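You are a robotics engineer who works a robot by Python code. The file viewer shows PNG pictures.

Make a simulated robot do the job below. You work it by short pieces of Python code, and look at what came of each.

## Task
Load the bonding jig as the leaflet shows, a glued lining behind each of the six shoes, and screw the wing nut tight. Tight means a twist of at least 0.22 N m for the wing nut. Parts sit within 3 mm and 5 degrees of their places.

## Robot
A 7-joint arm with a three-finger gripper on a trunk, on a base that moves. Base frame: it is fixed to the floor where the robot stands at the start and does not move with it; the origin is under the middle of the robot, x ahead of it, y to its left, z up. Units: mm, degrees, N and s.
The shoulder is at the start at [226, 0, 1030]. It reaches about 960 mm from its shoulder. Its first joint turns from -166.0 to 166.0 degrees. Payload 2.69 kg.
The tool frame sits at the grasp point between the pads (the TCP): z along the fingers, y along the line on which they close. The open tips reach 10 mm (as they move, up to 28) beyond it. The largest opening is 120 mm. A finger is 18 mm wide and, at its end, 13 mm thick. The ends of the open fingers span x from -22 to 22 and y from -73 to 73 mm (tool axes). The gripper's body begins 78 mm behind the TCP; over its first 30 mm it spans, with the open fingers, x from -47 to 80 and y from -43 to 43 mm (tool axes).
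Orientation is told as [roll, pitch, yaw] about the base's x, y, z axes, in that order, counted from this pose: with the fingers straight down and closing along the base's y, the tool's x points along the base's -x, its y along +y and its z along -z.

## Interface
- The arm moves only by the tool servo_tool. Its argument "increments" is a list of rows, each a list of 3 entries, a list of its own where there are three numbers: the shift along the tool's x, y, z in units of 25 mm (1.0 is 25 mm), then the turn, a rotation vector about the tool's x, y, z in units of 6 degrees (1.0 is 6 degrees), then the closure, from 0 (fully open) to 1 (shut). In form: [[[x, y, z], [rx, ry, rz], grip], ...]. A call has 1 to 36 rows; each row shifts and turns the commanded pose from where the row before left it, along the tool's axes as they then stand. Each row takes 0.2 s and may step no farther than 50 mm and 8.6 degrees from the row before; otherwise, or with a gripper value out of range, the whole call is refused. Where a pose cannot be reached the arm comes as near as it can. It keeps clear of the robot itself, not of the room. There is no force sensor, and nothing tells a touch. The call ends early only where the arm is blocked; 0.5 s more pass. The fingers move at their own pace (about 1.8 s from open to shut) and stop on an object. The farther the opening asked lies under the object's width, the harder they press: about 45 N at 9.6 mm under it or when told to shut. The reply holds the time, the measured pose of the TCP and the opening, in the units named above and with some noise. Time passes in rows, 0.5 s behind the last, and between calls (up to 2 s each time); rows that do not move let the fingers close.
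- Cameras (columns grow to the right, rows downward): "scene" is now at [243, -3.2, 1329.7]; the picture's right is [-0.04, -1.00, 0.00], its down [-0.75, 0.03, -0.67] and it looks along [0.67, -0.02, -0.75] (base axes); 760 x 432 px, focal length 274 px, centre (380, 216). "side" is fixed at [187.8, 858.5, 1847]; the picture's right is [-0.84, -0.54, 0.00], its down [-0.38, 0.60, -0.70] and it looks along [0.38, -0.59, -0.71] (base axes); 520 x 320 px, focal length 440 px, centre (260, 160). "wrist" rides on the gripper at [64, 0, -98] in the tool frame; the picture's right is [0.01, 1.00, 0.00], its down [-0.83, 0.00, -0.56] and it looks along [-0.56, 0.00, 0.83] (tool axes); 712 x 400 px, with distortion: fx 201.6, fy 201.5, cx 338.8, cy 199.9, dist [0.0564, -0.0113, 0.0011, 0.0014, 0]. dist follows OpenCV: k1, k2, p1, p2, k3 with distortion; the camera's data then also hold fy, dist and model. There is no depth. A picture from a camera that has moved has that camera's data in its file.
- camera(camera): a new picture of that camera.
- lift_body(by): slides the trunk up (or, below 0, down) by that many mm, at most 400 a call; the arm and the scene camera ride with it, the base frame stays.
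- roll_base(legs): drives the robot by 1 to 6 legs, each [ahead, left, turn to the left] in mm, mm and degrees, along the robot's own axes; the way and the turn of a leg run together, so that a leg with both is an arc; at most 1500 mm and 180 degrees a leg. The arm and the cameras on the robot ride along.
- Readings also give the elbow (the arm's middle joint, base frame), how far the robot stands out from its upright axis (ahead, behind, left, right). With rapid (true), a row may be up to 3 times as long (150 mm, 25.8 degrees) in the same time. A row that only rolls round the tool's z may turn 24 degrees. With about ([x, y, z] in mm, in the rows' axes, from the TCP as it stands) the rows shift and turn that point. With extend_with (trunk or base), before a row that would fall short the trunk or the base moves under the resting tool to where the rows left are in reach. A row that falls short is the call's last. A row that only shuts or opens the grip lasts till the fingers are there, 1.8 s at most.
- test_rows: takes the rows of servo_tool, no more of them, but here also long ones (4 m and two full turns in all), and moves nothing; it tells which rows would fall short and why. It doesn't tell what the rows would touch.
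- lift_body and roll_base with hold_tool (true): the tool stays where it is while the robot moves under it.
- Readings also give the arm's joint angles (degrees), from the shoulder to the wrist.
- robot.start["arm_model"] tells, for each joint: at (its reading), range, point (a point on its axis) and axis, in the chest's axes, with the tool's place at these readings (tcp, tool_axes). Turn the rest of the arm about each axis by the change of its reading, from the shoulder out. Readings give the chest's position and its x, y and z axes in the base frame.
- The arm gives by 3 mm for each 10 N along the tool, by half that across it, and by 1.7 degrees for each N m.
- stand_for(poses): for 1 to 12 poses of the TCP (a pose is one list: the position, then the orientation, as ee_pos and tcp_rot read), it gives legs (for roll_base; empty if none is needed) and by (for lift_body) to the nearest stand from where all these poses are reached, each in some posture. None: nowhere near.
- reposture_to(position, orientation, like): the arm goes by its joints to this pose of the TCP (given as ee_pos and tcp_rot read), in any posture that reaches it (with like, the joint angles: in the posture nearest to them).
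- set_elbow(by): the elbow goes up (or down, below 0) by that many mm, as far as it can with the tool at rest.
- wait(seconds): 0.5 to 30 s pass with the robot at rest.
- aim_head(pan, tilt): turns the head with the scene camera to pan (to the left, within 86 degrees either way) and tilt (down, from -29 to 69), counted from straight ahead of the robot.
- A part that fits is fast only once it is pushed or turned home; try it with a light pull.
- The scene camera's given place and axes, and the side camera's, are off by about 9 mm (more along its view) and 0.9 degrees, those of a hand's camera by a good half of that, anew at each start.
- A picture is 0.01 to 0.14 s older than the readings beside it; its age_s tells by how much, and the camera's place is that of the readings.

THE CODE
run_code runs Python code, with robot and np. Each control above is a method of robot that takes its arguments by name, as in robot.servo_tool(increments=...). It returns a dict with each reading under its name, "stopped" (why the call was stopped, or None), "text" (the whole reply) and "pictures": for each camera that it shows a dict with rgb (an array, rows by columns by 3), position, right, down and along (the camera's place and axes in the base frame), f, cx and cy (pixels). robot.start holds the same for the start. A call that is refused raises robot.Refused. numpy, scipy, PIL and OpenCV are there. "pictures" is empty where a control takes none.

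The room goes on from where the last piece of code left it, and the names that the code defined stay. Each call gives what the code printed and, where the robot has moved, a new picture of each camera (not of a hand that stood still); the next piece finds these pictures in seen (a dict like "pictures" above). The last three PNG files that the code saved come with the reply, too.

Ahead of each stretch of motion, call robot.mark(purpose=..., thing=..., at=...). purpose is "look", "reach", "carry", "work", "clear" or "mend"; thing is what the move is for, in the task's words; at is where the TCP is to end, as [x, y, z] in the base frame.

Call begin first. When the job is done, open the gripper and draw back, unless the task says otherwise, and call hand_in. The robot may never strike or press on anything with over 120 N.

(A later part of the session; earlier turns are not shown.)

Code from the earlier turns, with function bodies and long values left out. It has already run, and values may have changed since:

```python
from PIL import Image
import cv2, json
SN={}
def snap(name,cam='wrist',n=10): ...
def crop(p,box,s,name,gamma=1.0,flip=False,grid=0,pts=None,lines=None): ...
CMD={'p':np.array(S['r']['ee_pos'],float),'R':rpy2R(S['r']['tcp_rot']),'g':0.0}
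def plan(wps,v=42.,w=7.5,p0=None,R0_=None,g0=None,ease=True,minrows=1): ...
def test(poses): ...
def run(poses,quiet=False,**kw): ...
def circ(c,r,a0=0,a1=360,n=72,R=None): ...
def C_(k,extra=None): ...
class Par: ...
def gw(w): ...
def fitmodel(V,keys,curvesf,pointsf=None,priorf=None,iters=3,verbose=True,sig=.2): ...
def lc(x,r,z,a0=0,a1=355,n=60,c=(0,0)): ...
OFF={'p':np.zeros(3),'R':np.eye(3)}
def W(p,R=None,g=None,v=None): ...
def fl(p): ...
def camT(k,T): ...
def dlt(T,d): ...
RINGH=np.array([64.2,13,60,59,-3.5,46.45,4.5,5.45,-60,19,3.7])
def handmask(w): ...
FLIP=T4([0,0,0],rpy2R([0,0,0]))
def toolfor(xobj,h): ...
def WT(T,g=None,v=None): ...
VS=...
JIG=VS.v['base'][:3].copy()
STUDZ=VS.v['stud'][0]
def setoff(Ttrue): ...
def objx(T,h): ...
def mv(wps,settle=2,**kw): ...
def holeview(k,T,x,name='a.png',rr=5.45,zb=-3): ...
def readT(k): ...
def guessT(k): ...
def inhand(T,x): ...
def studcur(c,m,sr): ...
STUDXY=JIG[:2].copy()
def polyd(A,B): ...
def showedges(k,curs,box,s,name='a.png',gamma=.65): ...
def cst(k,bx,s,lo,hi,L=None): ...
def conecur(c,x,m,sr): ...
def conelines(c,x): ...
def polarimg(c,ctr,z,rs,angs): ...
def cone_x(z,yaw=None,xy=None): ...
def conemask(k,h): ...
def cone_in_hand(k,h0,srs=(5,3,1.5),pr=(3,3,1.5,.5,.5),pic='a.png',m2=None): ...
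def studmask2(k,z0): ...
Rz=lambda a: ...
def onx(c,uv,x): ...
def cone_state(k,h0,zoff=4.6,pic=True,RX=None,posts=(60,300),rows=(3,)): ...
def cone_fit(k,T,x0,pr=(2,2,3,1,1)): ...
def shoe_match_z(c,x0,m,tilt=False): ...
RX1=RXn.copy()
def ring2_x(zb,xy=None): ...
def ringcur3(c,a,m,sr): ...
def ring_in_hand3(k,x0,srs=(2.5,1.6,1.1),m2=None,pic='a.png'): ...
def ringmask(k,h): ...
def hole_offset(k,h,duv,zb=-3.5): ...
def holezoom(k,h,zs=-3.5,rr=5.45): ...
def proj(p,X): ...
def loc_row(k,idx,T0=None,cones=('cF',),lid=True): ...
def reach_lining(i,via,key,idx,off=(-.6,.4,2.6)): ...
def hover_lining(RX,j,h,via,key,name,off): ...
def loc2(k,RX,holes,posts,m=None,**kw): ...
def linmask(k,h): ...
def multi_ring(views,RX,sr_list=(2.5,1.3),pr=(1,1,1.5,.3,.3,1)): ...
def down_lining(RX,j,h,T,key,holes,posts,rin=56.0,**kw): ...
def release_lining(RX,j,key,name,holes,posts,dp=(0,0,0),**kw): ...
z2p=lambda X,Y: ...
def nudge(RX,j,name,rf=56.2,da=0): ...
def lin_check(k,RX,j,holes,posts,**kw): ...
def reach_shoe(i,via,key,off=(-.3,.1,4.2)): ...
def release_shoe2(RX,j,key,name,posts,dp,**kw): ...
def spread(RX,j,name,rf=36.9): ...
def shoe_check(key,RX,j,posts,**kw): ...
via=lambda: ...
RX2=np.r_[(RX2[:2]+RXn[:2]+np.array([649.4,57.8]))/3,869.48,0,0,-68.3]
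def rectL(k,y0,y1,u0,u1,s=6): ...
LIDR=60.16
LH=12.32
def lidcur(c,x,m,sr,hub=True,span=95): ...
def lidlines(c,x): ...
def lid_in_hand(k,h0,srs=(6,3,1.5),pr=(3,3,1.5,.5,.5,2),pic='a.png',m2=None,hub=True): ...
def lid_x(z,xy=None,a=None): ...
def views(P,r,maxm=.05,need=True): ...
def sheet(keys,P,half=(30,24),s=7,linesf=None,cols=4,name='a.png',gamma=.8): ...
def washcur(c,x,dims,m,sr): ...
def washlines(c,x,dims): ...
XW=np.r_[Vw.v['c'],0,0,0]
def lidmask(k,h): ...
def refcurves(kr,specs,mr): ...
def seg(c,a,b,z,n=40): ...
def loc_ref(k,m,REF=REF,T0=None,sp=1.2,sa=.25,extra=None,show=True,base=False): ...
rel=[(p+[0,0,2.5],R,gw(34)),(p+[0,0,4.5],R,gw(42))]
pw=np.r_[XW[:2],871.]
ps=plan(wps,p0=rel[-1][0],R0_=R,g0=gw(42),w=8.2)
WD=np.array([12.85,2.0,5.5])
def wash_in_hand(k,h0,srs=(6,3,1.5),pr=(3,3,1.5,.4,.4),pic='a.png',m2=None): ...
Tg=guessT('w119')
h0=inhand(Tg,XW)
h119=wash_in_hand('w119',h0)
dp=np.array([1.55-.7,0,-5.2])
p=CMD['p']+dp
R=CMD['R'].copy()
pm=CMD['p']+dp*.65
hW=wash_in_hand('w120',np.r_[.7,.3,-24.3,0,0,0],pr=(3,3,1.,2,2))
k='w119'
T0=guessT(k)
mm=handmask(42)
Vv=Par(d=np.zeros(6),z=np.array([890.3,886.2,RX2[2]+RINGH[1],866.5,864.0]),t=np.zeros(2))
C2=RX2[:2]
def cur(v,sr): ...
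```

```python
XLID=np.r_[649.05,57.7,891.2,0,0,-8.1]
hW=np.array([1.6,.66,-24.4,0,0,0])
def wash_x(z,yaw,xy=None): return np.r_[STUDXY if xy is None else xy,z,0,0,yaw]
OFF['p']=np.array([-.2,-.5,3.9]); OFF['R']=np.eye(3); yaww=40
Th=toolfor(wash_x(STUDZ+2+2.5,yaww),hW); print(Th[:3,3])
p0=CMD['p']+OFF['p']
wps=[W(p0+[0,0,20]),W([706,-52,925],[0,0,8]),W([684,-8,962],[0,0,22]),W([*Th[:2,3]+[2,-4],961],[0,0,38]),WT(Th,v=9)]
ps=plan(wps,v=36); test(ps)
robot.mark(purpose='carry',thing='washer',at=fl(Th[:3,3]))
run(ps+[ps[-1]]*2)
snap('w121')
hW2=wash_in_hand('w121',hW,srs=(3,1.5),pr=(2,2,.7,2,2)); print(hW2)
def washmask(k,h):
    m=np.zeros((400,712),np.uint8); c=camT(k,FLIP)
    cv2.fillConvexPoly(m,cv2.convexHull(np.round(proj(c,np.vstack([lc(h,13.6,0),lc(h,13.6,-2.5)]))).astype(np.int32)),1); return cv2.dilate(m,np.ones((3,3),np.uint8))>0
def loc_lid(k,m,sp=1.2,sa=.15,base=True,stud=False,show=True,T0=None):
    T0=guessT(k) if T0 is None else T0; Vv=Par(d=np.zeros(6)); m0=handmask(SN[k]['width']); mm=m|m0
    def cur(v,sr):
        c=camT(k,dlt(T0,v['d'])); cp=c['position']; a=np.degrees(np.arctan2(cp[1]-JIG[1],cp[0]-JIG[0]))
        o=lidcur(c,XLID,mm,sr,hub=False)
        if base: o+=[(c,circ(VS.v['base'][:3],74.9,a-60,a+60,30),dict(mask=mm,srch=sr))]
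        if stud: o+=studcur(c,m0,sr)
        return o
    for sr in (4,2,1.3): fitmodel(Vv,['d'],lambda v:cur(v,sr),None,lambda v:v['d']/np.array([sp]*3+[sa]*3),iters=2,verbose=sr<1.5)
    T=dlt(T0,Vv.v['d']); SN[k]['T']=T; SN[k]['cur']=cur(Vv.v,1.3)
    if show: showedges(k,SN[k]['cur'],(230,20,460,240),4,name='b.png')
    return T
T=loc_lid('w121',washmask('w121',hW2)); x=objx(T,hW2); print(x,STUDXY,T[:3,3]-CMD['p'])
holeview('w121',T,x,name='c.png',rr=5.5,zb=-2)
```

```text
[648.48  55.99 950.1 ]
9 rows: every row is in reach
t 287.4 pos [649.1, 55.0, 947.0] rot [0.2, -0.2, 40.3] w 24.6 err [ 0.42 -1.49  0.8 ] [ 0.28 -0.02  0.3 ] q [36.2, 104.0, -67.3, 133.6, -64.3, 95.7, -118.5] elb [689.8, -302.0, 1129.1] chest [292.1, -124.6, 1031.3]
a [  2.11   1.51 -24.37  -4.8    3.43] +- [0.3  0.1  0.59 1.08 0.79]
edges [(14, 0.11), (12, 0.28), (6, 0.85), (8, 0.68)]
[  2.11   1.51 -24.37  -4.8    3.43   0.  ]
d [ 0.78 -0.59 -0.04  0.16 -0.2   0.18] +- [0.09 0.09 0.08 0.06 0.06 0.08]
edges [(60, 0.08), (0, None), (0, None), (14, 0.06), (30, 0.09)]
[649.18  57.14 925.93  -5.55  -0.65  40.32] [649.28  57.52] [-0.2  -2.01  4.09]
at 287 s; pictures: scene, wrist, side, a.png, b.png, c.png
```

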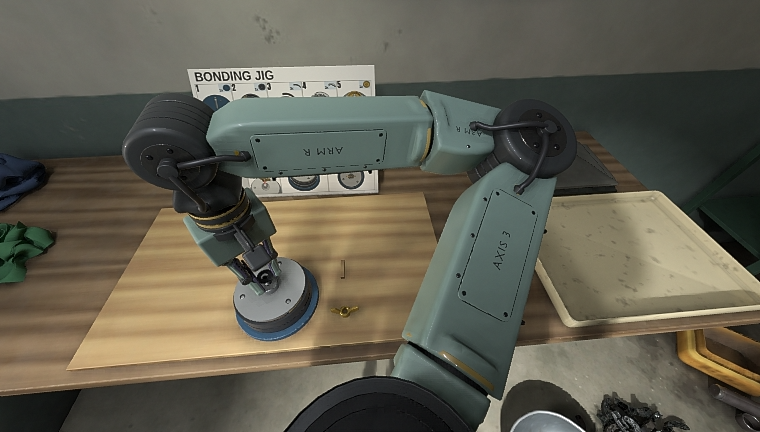

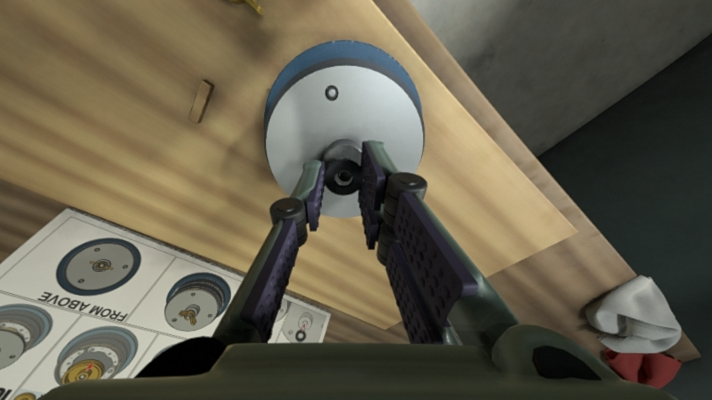

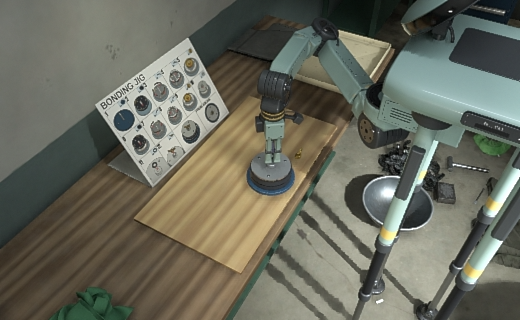

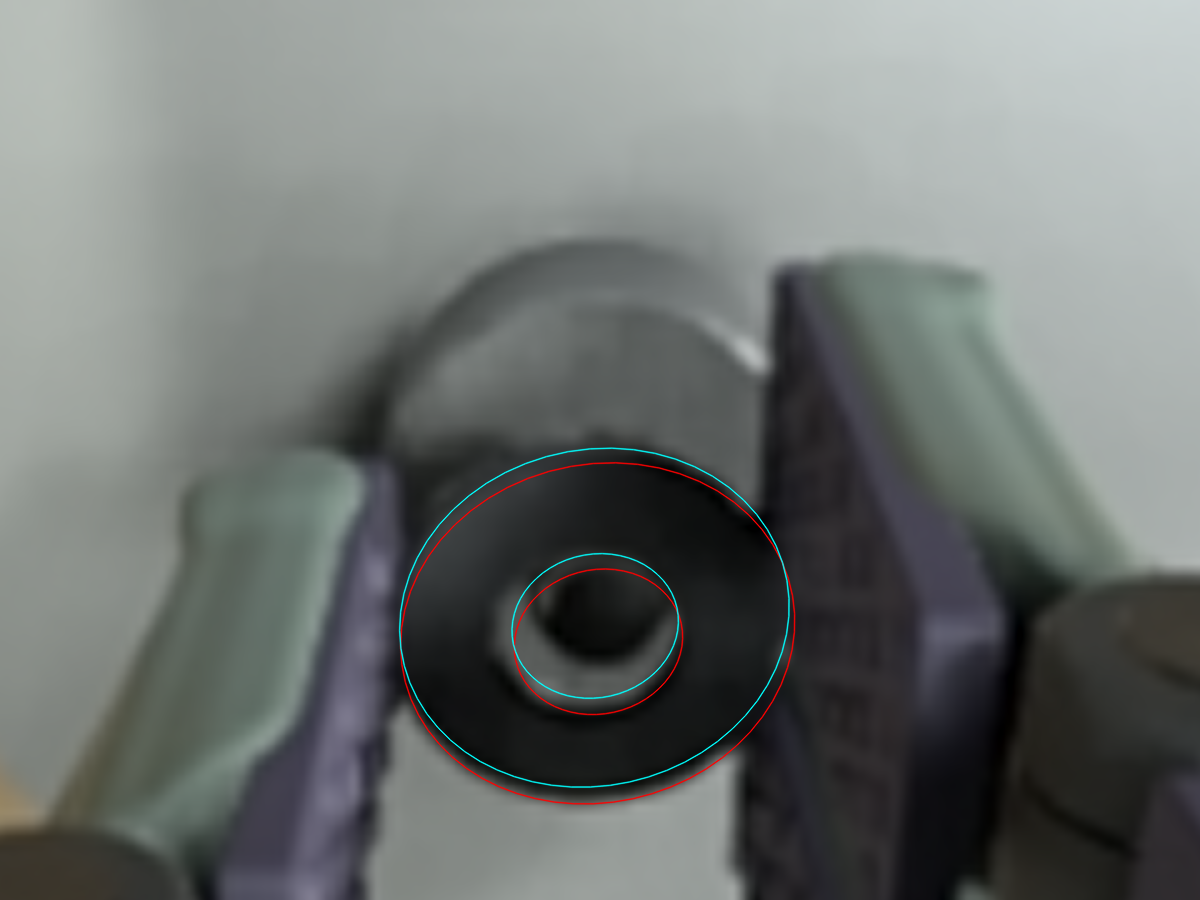

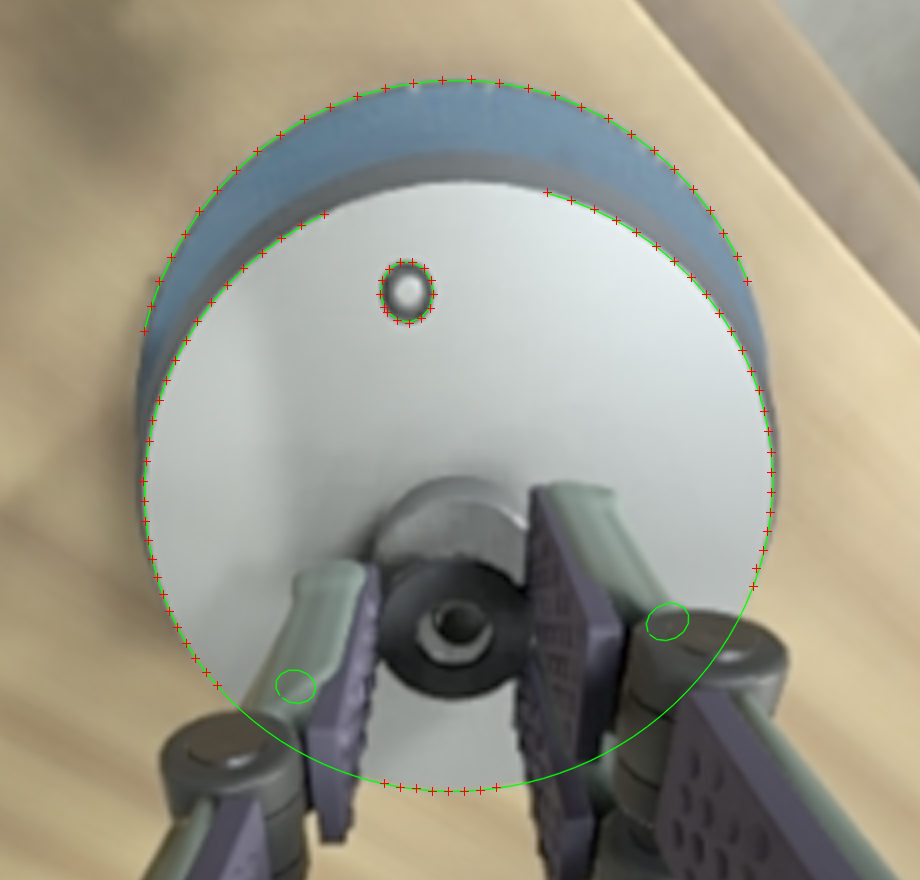

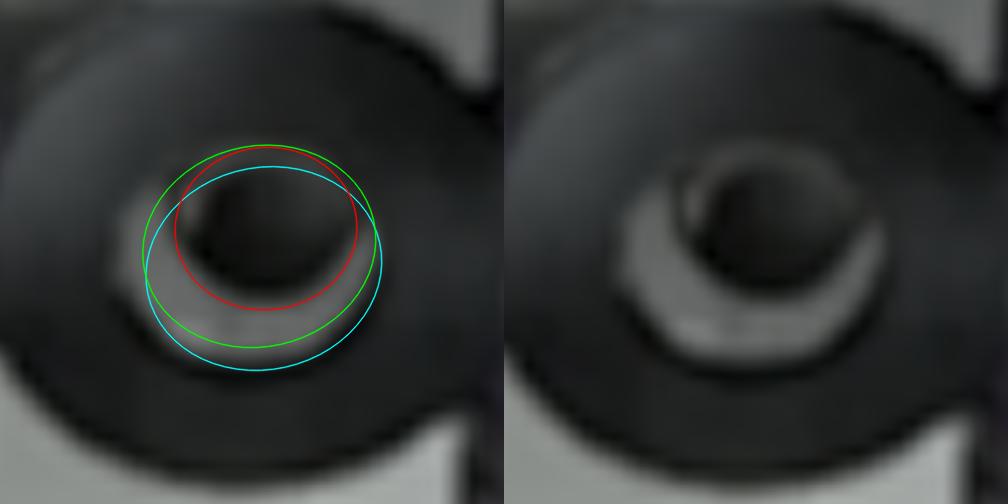

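```python
setoff(T)
d=T[:3,1]*.65; pb=np.r_[T[:2,3]+d[:2],903.6+30.5+.9]; pa=np.r_[pb[:2],T[2,3]-1.5]
robot.mark(purpose='carry',thing='washer',at=fl(pb))
mv([W(pa,v=2),W(pb,v=4)],settle=1)
snap('w122')
T=loc_lid('w122',washmask('w122',hW2),stud=True,show=False); x=objx(T,hW2); print(x,STUDXY,T[:3,3],T[:3,3]-CMD['p'])
crop(SN['w122'],(285,115,405,215),10,'a.png',gamma=.6)
```

```text
t 289.1 pos [649.1, 56.4, 935.0] rot [0.2, -0.5, 40.2] w 23.7 err [ 0.84 -0.59  4.09] [ 0.48 -0.25  0.2 ] q [36.2, 103.2, -68.9, 134.7, -66.1, 94.6, -118.1] elb [692.6, -301.3, 1120.4] chest [292.0, -124.6, 1031.3]
d [ 0.14 -0.03  2.06  0.22 -0.13  0.08] +- [0.07 0.06 0.07 0.05 0.06 0.08]
edges [(57, 0.08), (0, None), (0, None), (14, 0.13), (30, 0.1), (10, 0.48)]
[648.34  58.29 914.58  -5.25  -0.75  40.26] [649.28  57.52] [647.59  55.5  938.91] [-0.67 -1.49  8.  ]
at 289 s; pictures: scene, wrist, side, a.png
```

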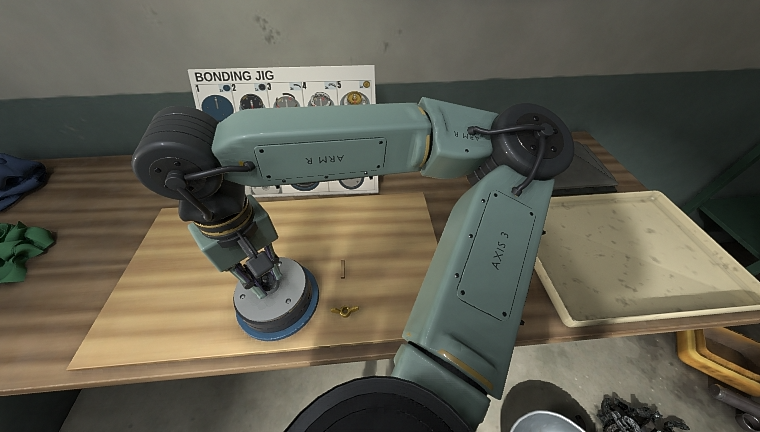

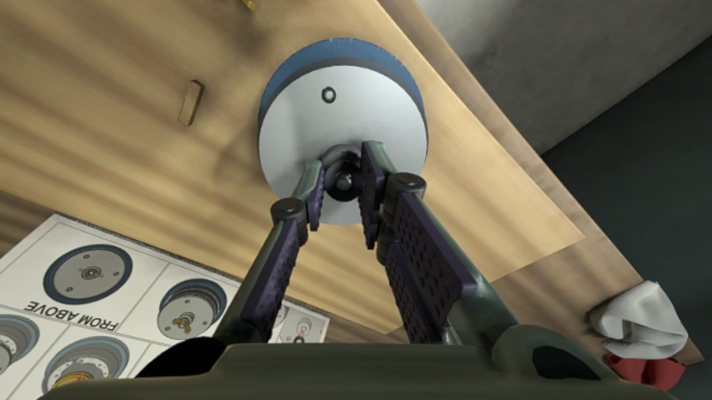

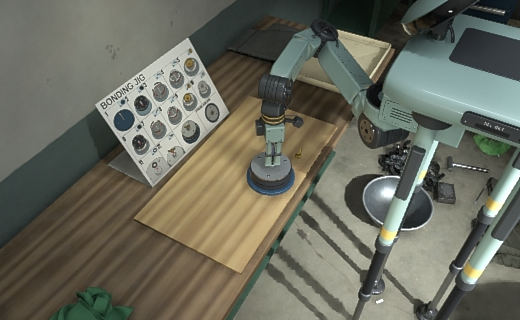

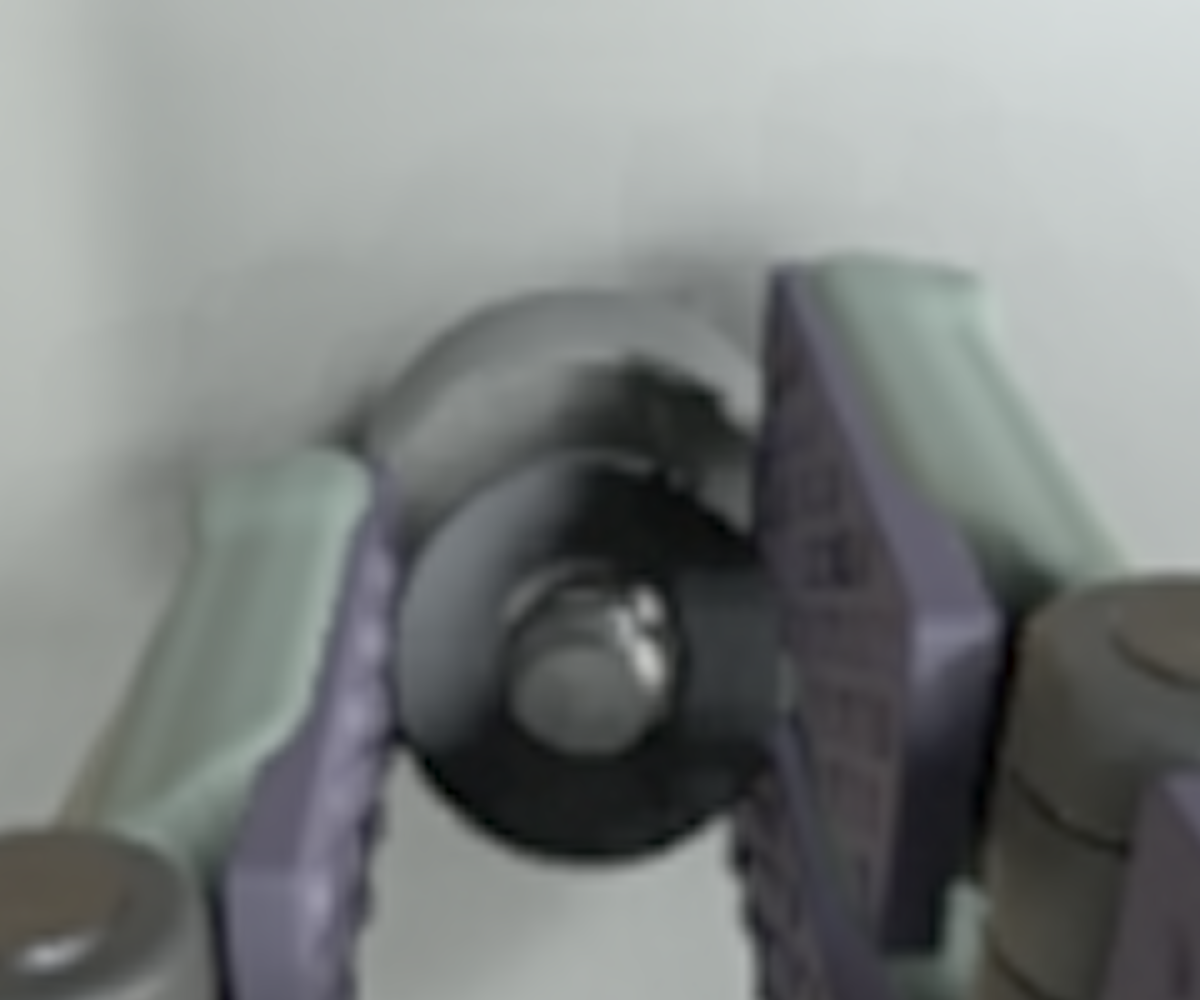

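```python
p=CMD['p'].copy(); R=CMD['R'].copy(); g=CMD['g']
dl=np.array([.6,-.5,0])
robot.mark(purpose='clear',thing='washer',at=fl(p+dl+[0,0,3]+OFF['p']))
run([(p+dl+[0,0,3],R,gw(25)),(p+dl+[0,0,3],R,gw(34))])
snap('w123')
T=loc_lid('w123',washmask('w123',hW2),stud=True,show=False); print(T[:3,3],T[:3,3]-CMD['p'])
c=camT('w123',T); WD=np.array([12.85,2.2,6.2])
xw=np.r_[STUDXY,905.8,0,0,0]
a=crop(SN['w123'],(305,125,385,205),9,'a.png',gamma=.6); b=crop(SN['w123'],(305,125,385,205),9,'a.png',gamma=.6,lines=washlines(c,xw,WD)+[(proj(c,lc(XLID,16,LH)),(0,255,0))]); Image.fromarray(np.hstack([a,b])).save('a.png')
```

```text
t 289.8 pos [648.7, 54.1, 933.7] rot [0.3, 0.2, 40.2] w 34.7 err [-0.16 -2.39 -0.21] [0.1  0.35 0.2 ] q [36.2, 103.1, -69.0, 134.4, -65.7, 95.0, -118.4] elb [693.3, -303.8, 1122.9] chest [292.1, -124.7, 1031.2]
d [-0.22 -0.48  0.66  0.04 -0.04  0.05] +- [0.06 0.06 0.06 0.05 0.05 0.07]
edges [(59, 0.08), (0, None), (0, None), (14, 0.09), (30, 0.08), (10, 0.2)]
[647.39  53.54 938.16] [-1.47 -2.95  4.25]
at 290 s; pictures: scene, wrist, side, a.png
```

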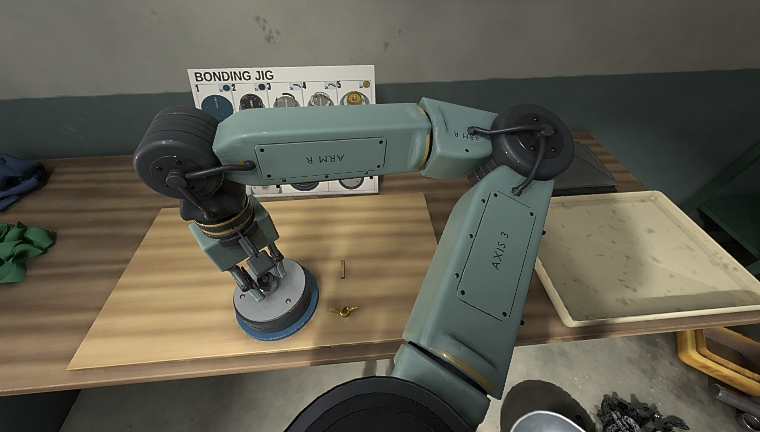

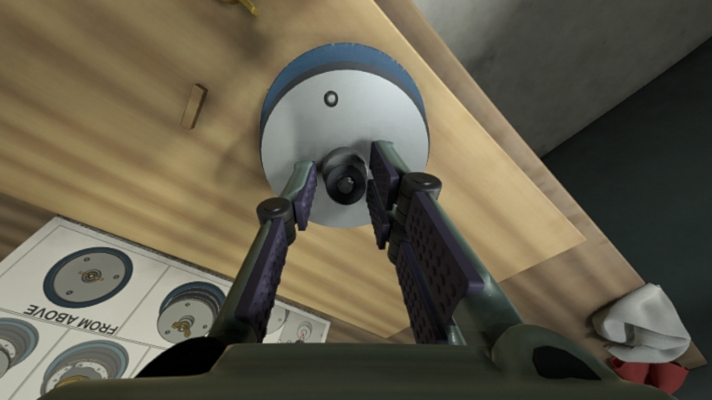

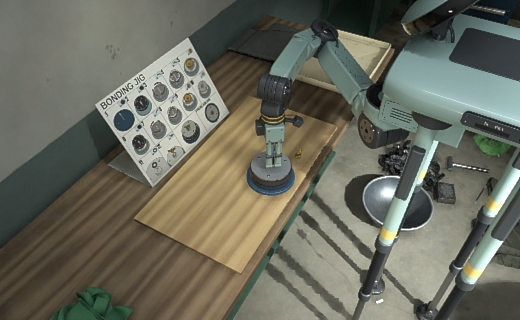

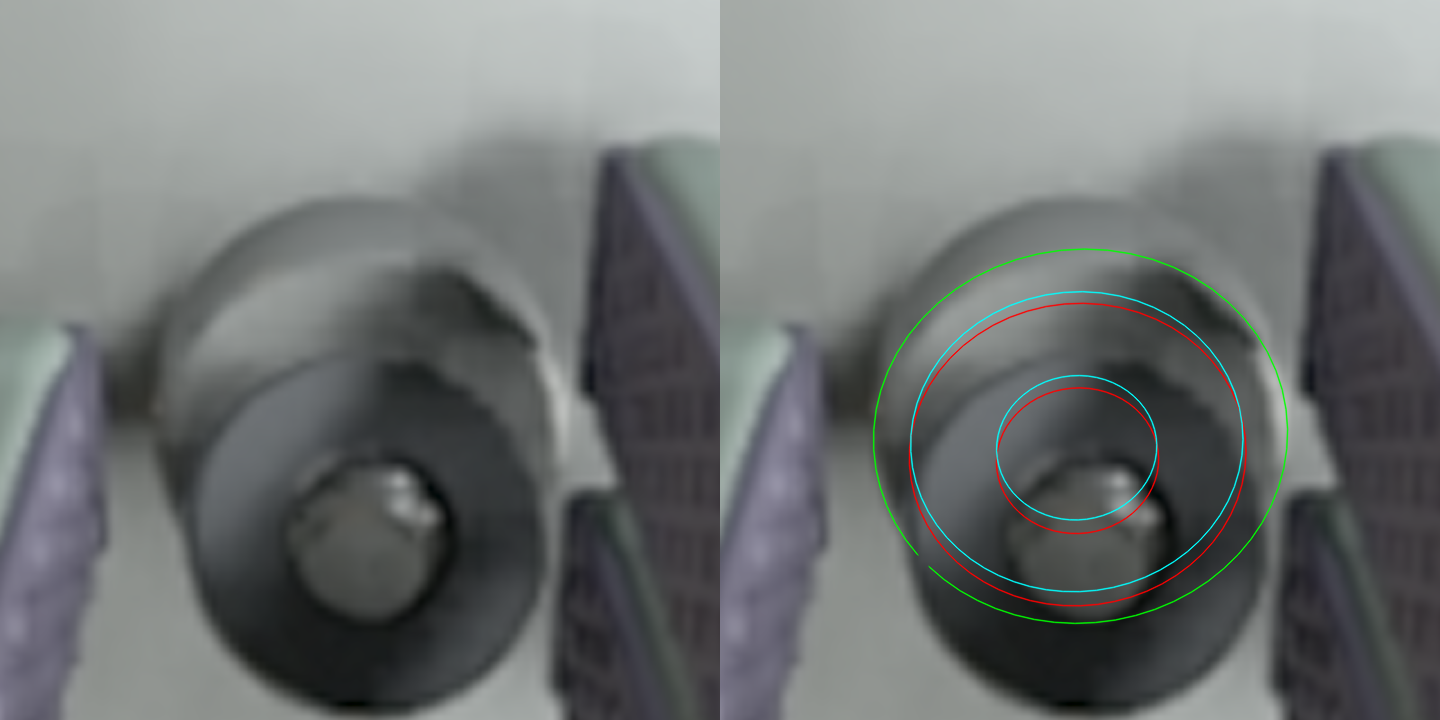

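```python
snap('w124',n=16); snap('s124','scene',n=16); snap('d124','side',n=16)
SN['w124']['T']=T.copy()
c=camT('w124',T); u=proj(C_('s124'),[*STUDXY,912])[0].astype(int); u2=proj(C_('d124'),[*STUDXY,912])[0].astype(int)
a=crop(SN['s124'],(u[0]-25,u[1]-25,u[0]+25,u[1]+25),14,'b.png',gamma=.6); b=crop(SN['d124'],(u2[0]-25,u2[1]-25,u2[0]+25,u2[1]+25),14,'b.png',gamma=.6); Image.fromarray(np.hstack([a,b])).save('b.png')
m=handmask(34); ims=[]
for t0 in ([0,0],[15,-15],[-15,15]):
    Vv=Par(z=np.array([916.5]),t=np.array(t0,float),xy=np.array(STUDXY,float))
    X=lambda v:np.r_[v['xy'],v['z'],v['t'],0]
    for sr in (3,2,1.3): fitmodel(Vv,['z','t','xy'],lambda v:washcur(c,X(v),WD,m,sr)[:2],None,lambda v:(v['xy']-STUDXY)/.7,iters=2,verbose=sr<1.5)
    ims.append(crop(SN['w124'],(320,155,372,210),10,'a.png',gamma=.5,lines=washlines(c,X(Vv.v),WD)))
Image.fromarray(np.hstack(ims)).save('a.png')
crop(SN['w124'],(320,155,372,210),20,'c.png',gamma=.5)
```

```text
z [918.27] +- [1.36]
t [ 18.65 -18.88] +- [13.15 11.17]
xy [648.91  57.78] +- [0.51 0.6 ]
edges [(15, 0.07), (17, 0.25)]
z [918.02] +- [0.94]
t [ 18.78 -19.19] +- [9.95 7.32]
xy [648.97  57.88] +- [0.51 0.62]
edges [(15, 0.07), (17, 0.14)]
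z [918.04] +- [0.82]
t [  4.02 -22.99] +- [2.76 1.01]
xy [649.04  58.17] +- [0.38 0.29]
edges [(11, 0.26), (16, 0.15)]
at 290 s; pictures: b.png, a.png, c.png
```

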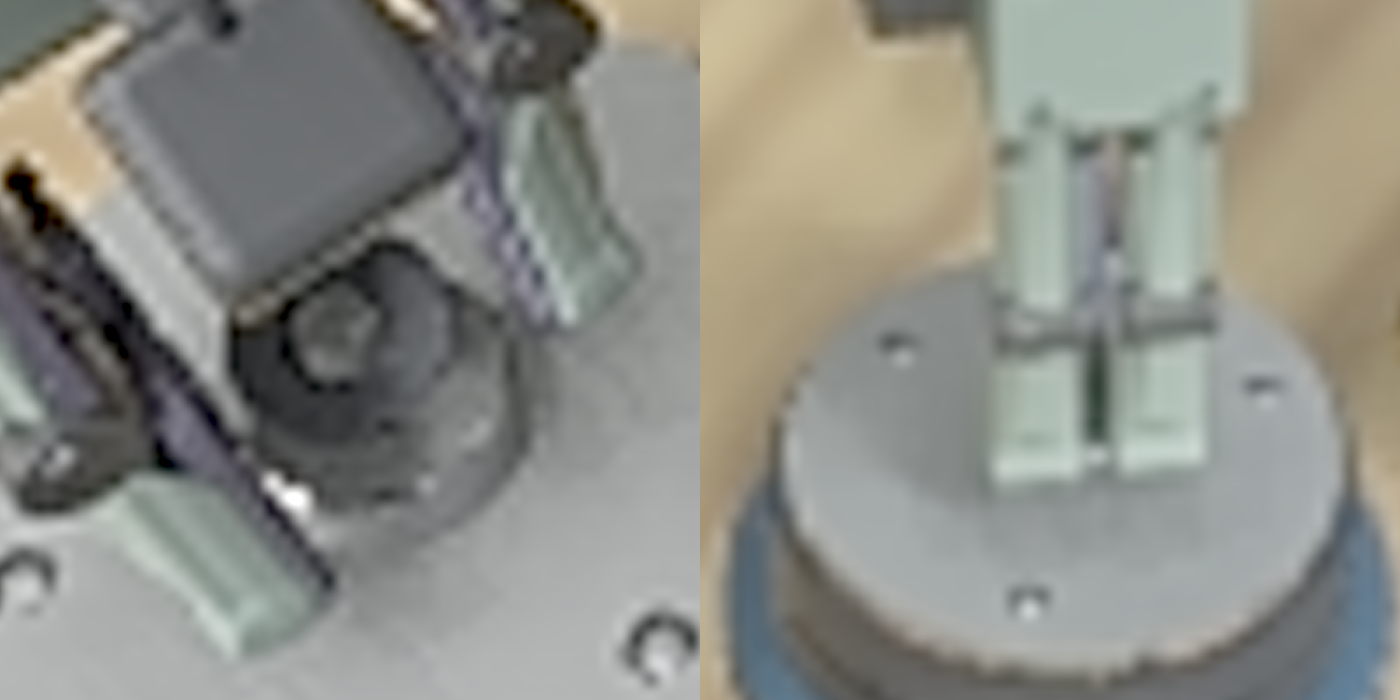

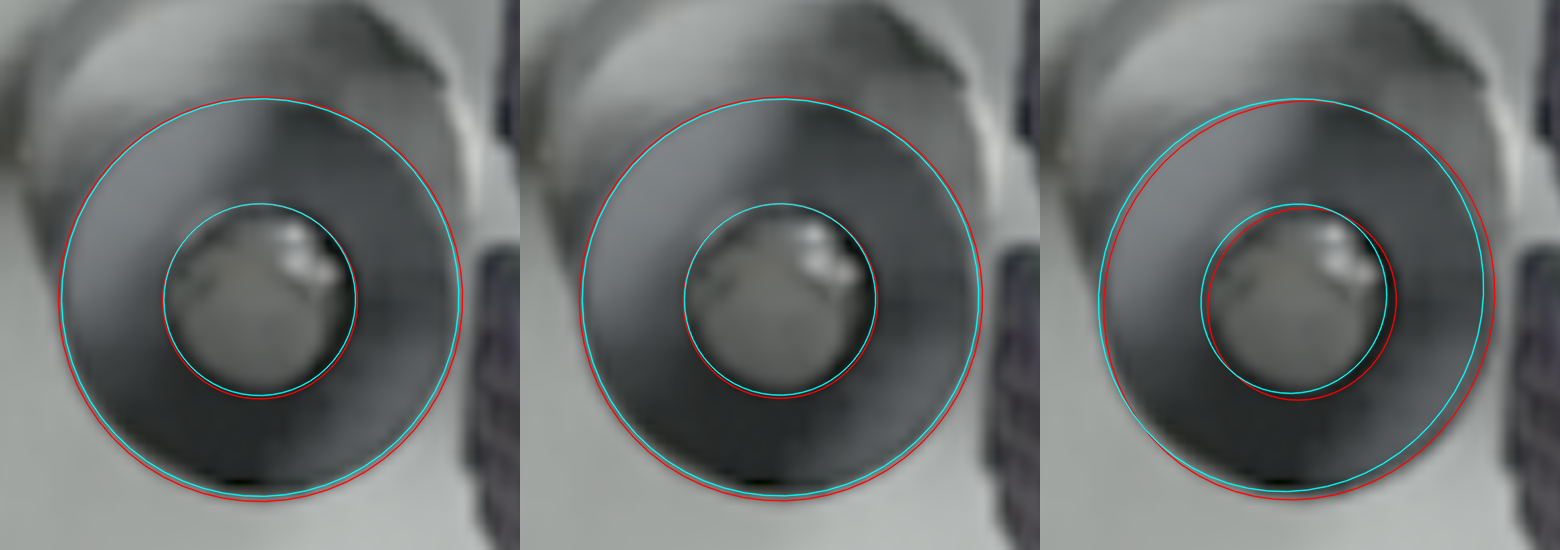

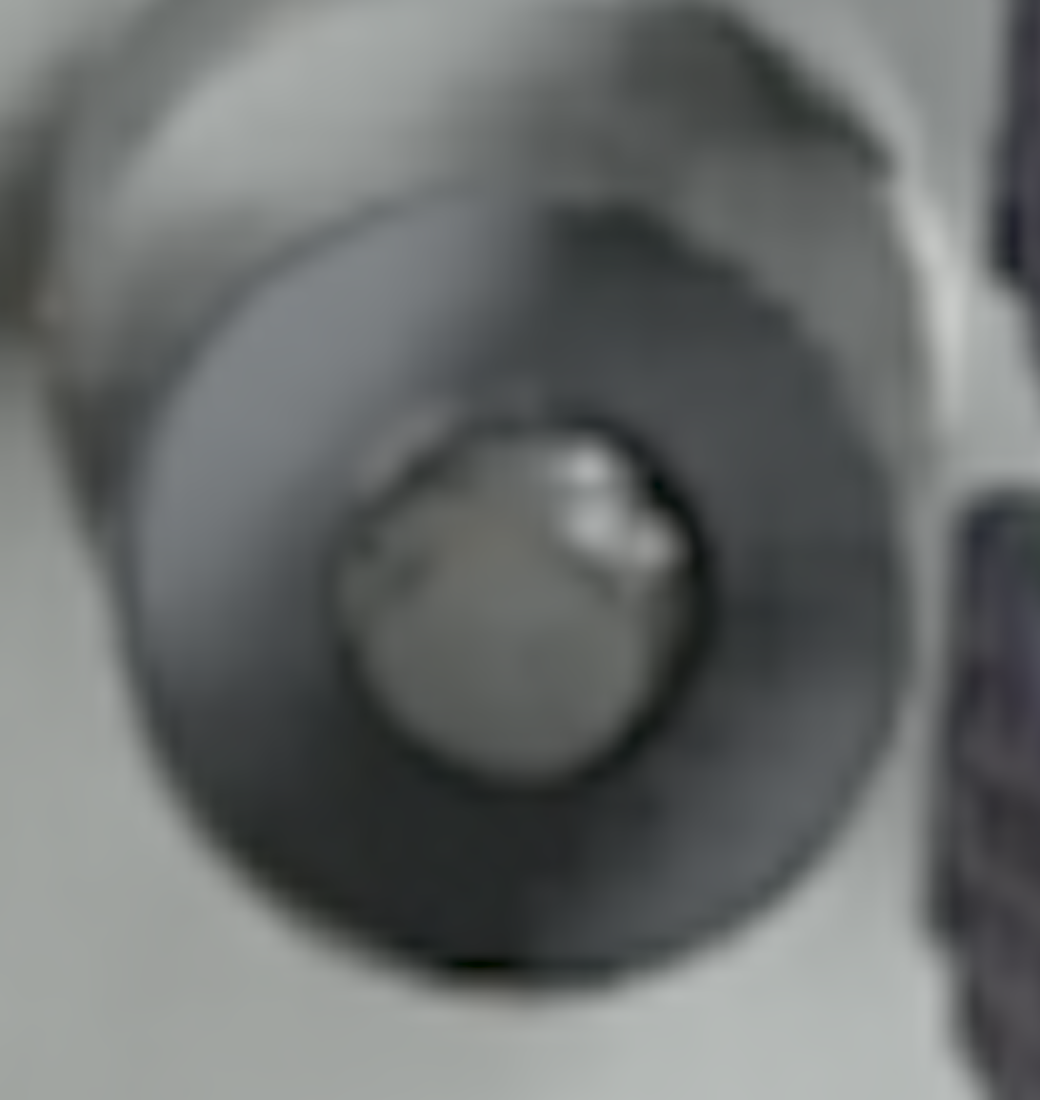

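```python
setoff(T); OFF['p']=np.array([-.9,-2.3,4.2]); OFF['R']=np.eye(3)
Ts=toolfor(np.r_[STUDXY,0,0,0,yaww],np.r_[-.5,0,0,0,0,0]); xy=Ts[:2,3]; print(xy)
p0=CMD['p']+OFF['p']
up_=plan([W([*(p0[:2]+xy)/2,950],None,gw(34)),W([*xy,957.5],None,gw(28))],v=14)
pt=up_[-1]
cl=[(pt[0],pt[1],gw(14))]*2
dn=plan([W([*xy,945],None,gw(14),v=3.5)],p0=pt[0],R0_=pt[1],g0=gw(14))
robot.mark(purpose='mend',thing='washer',at=fl([*xy,945]))
run(up_+cl+dn+[dn[-1]])
snap('w125')
mw=np.zeros((400,712),bool)
T=loc_lid('w125',mw,stud=False,show=False); print(T[:3,3],T[:3,3]-CMD['p'])
c=camT('w125',T)
a=crop(SN['w125'],(305,125,385,205),9,'a.png',gamma=.6); b=crop(SN['w125'],(305,125,385,205),9,'a.png',gamma=.6,lines=washlines(c,xw,WD)+[(proj(c,lc(XLID,16,LH)),(0,255,0))]); Image.fromarray(np.hstack([a,b])).save('a.png')
```

```text
[649.66  57.85]
t 293.4 pos [651.0, 59.9, 943.0] rot [0.4, 0.0, 40.2] w 14.7 err [ 0.44 -0.25  2.2 ] [0.31 0.26 0.2 ] q [35.4, 103.6, -68.2, 133.3, -65.0, 95.4, -118.3] elb [696.6, -298.7, 1126.8] chest [292.0, -124.5, 1030.9]
d [-0.33  0.54  0.11  0.17 -0.14  0.2 ] +- [0.07 0.07 0.07 0.06 0.05 0.07]
edges [(62, 0.07), (5, 0.05), (0, None), (14, 0.13), (30, 0.09)]
[648.99  59.19 945.86] [-1.57 -0.95  5.06]
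at 294 s; pictures: scene, wrist, side, a.png
```

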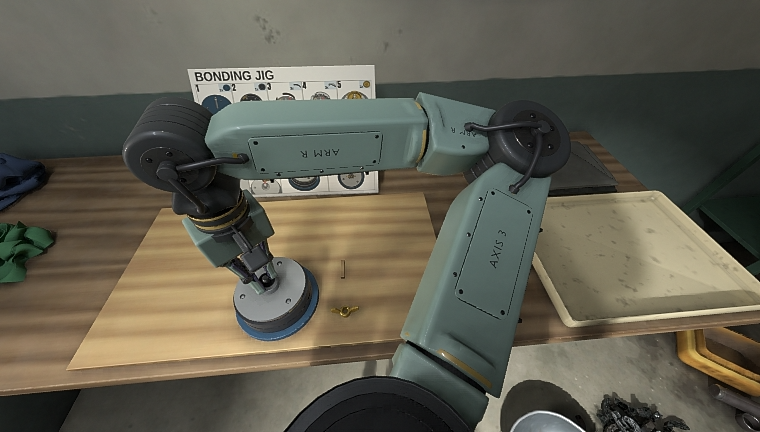

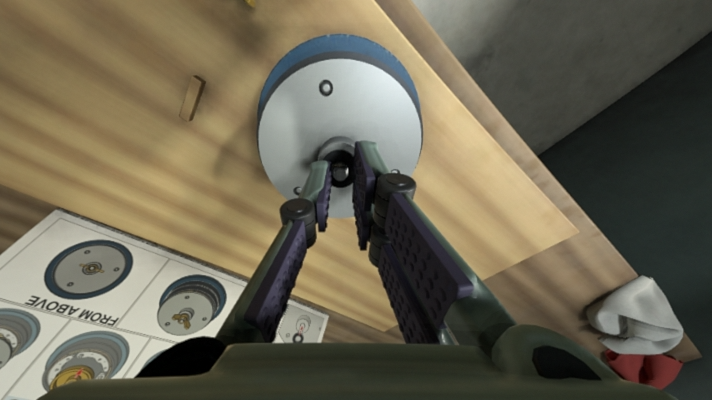

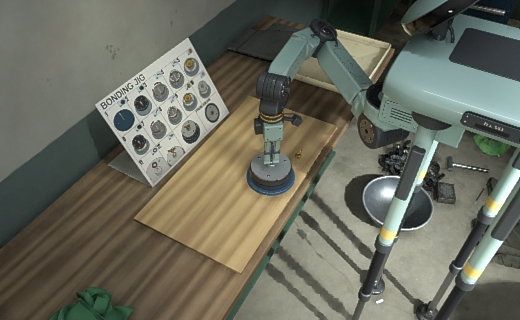

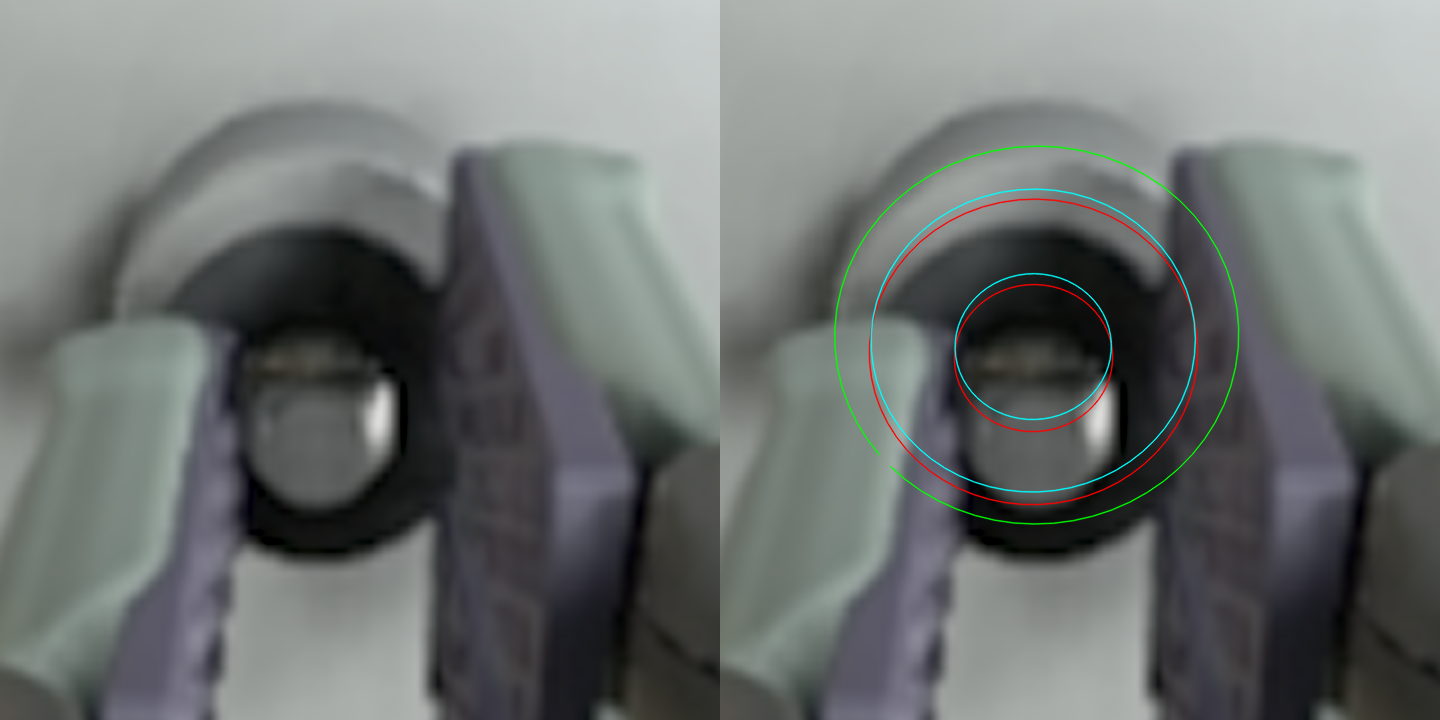

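```python
snap('w126',n=16); SN['w126']['T']=T.copy(); c=camT('w126',T); m=handmask(14.7)
for t0 in ([0,0],[8,-8]):
    Vv=Par(z=np.array([914.5]),t=np.array(t0,float),xy=np.array(STUDXY,float))
    X=lambda v:np.r_[v['xy'],v['z'],v['t'],0]
    for sr in (3,2,1.3): fitmodel(Vv,['z','t','xy'],lambda v:washcur(c,X(v),WD,m,sr)[:2],None,lambda v:np.r_[(v['xy']-STUDXY)/.6,v['t']/15],iters=2,verbose=sr<1.5)
a=crop(SN['w126'],(315,140,367,195),14,'a.png',gamma=.45,lines=washlines(c,X(Vv.v),WD)+[(proj(c,circ([*STUDXY,STUDZ],4.35)),(0,255,0))]); b=crop(SN['w126'],(315,140,367,195),14,'a.png',gamma=.45)
Image.fromarray(np.hstack([a,b])).save('a.png')
k='w114'; c=camT(k,readT(k))
L=[(proj(c,circ([*STUDXY,z],5.)),(255,0,0)) for z in (921.2,915,905,895)]
a=crop(SN[k],(0,320,90,400),9,'b.png',gamma=.7); k='w113'; b=crop(SN[k],(0,320,90,400),9,'b.png',gamma=.7); Image.fromarray(np.hstack([a,b])).save('b.png')
bs=views([*STUDXY,912],8,maxm=.01); print(bs[:30])
```

```text
z [913.8] +- [0.93]
t [12.2  -2.41] +- [3.43 2.62]
xy [649.52  57.1 ] +- [0.26 0.2 ]
edges [(7, 0.07), (11, 0.04)]
z [913.9] +- [0.74]
t [12.36 -2.55] +- [3.52 2.5 ]
xy [649.47  57.08] +- [0.24 0.24]
edges [(7, 0.04), (11, 0.09)]
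[(901, 'w33'), (889, 'w32'), (815, 'w21'), (810, 'w22'), (791, 'w30'), (789, 'w31'), (781, 'w14'), (744, 'w26'), (743, 'w25'), (725, 'w27'), (724, 'w60'), (724, 'w58'), (723, 'w13'), (721, 'w62'), (717, 'w61'), (711, 'w59'), (708, 'w63'), (692, 'w82'), (682, 'w87'), (681, 'w29'), (681, 'w20'), (660, 'w24'), (651, 'w71'), (647, 'w17'), (641, 'w77'), (623, 'w72'), (609, 'w81'), (609, 'w80'), (592, 'w70'), (589, 'w76')]
at 294 s; pictures: a.png, b.png
```

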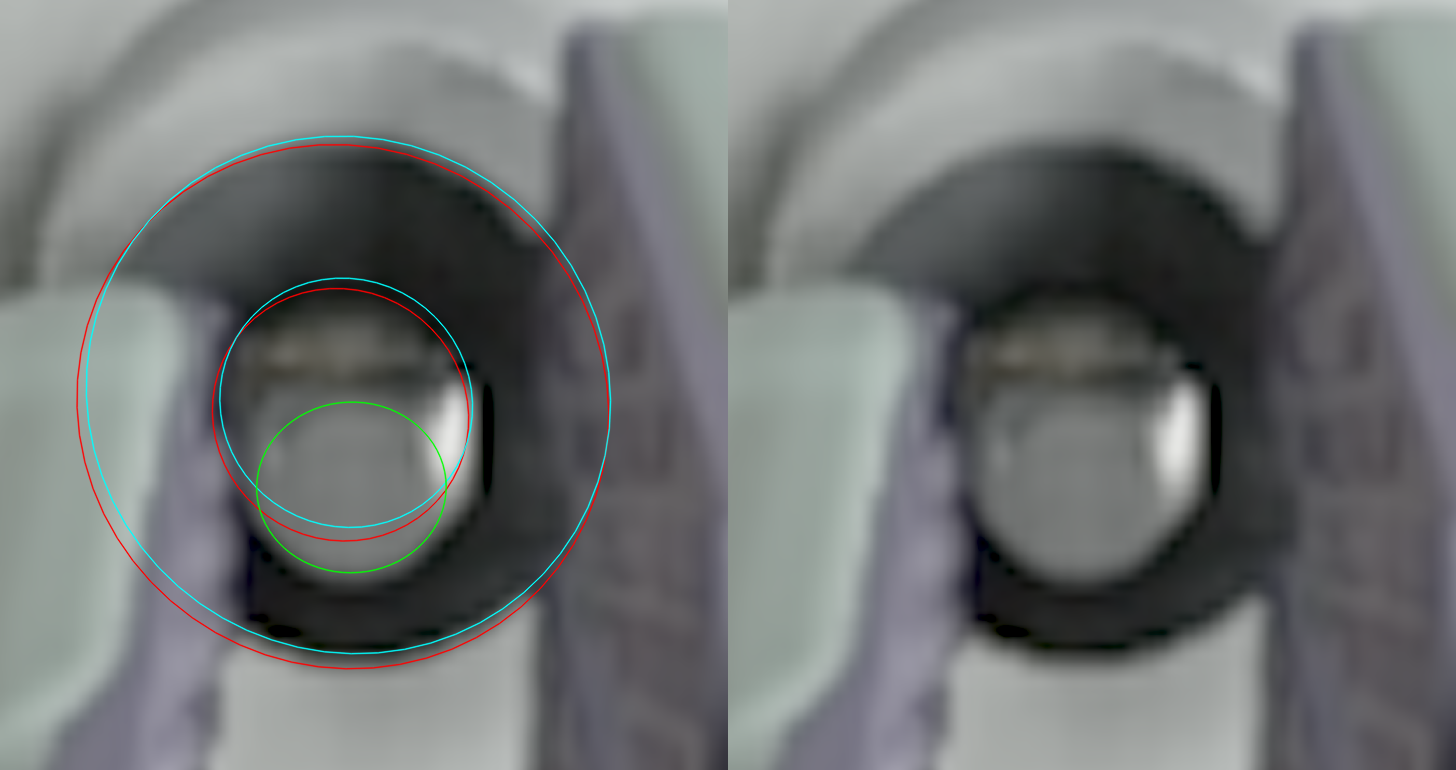

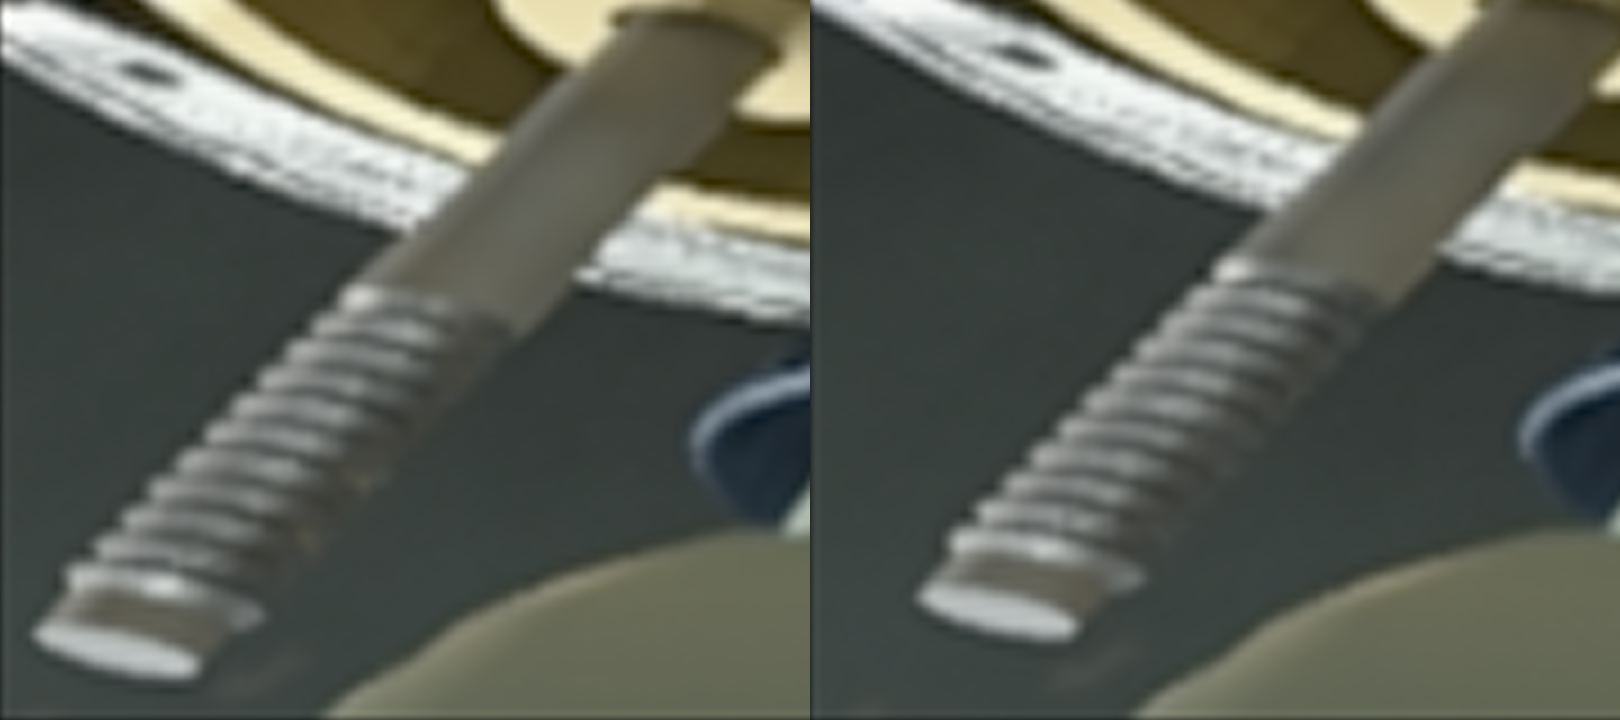

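```python
print(inhand(T,np.r_[STUDXY,915,0,0,0]))
hs=inhand(T,np.r_[STUDXY,915,0,0,0])
d=T[:3,:3]@FLIP[:3,:3].T@np.r_[hs[0]-0.,hs[1],0]; print(d)
p=CMD['p'].copy(); R=CMD['R'].copy()
a=[(p+d*.5+[0,0,2.5],R,gw(14)),(p+d+[0,0,2.5],R,gw(11.4)),(p+d+[0,0,2.],R,gw(11.4))]
b=[(p+d+[0,0,z],R,gw(11.4)) for z in (0,-2,-4,-5.5,-5.5)]
robot.mark(purpose='mend',thing='washer',at=fl(b[-1][0]+OFF['p']))
run(a+b)
snap('w127',n=14)
T=loc_lid('w127',mw,stud=False,show=False); print(T[:3,3],T[:3,3]-CMD['p'])
c=camT('w127',T)
a=crop(SN['w127'],(305,125,385,205),9,'a.png',gamma=.5); b=crop(SN['w127'],(305,125,385,205),9,'a.png',gamma=.5,lines=washlines(c,xw,WD)+[(proj(c,lc(XLID,16,LH)),(0,255,0))]); Image.fromarray(np.hstack([a,b])).save('a.png')
```

```text
[ -0.94  -1.65 -30.85  -0.37   0.14 -40.31]
[ 0.35 -1.87 -0.01]
t 295.6 pos [650.8, 56.3, 934.8] rot [0.1, 0.3, 40.3] w 11.6 err [-0.11 -1.98 -0.49] [-0.12  0.29  0.3 ] q [35.6, 103.2, -69.2, 133.8, -65.7, 95.3, -118.4] elb [693.0, -297.8, 1125.2] chest [292.1, -124.7, 1031.3]
d [ 0.07  0.34  0.3   0.06 -0.04  0.14] +- [0.06 0.07 0.07 0.05 0.05 0.07]
edges [(59, 0.07), (2, 0.12), (0, None), (14, 0.17), (30, 0.1)]
[649.39  56.28 939.01] [-1.52 -2.    3.72]
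at 296 s; pictures: scene, wrist, side, a.png
```

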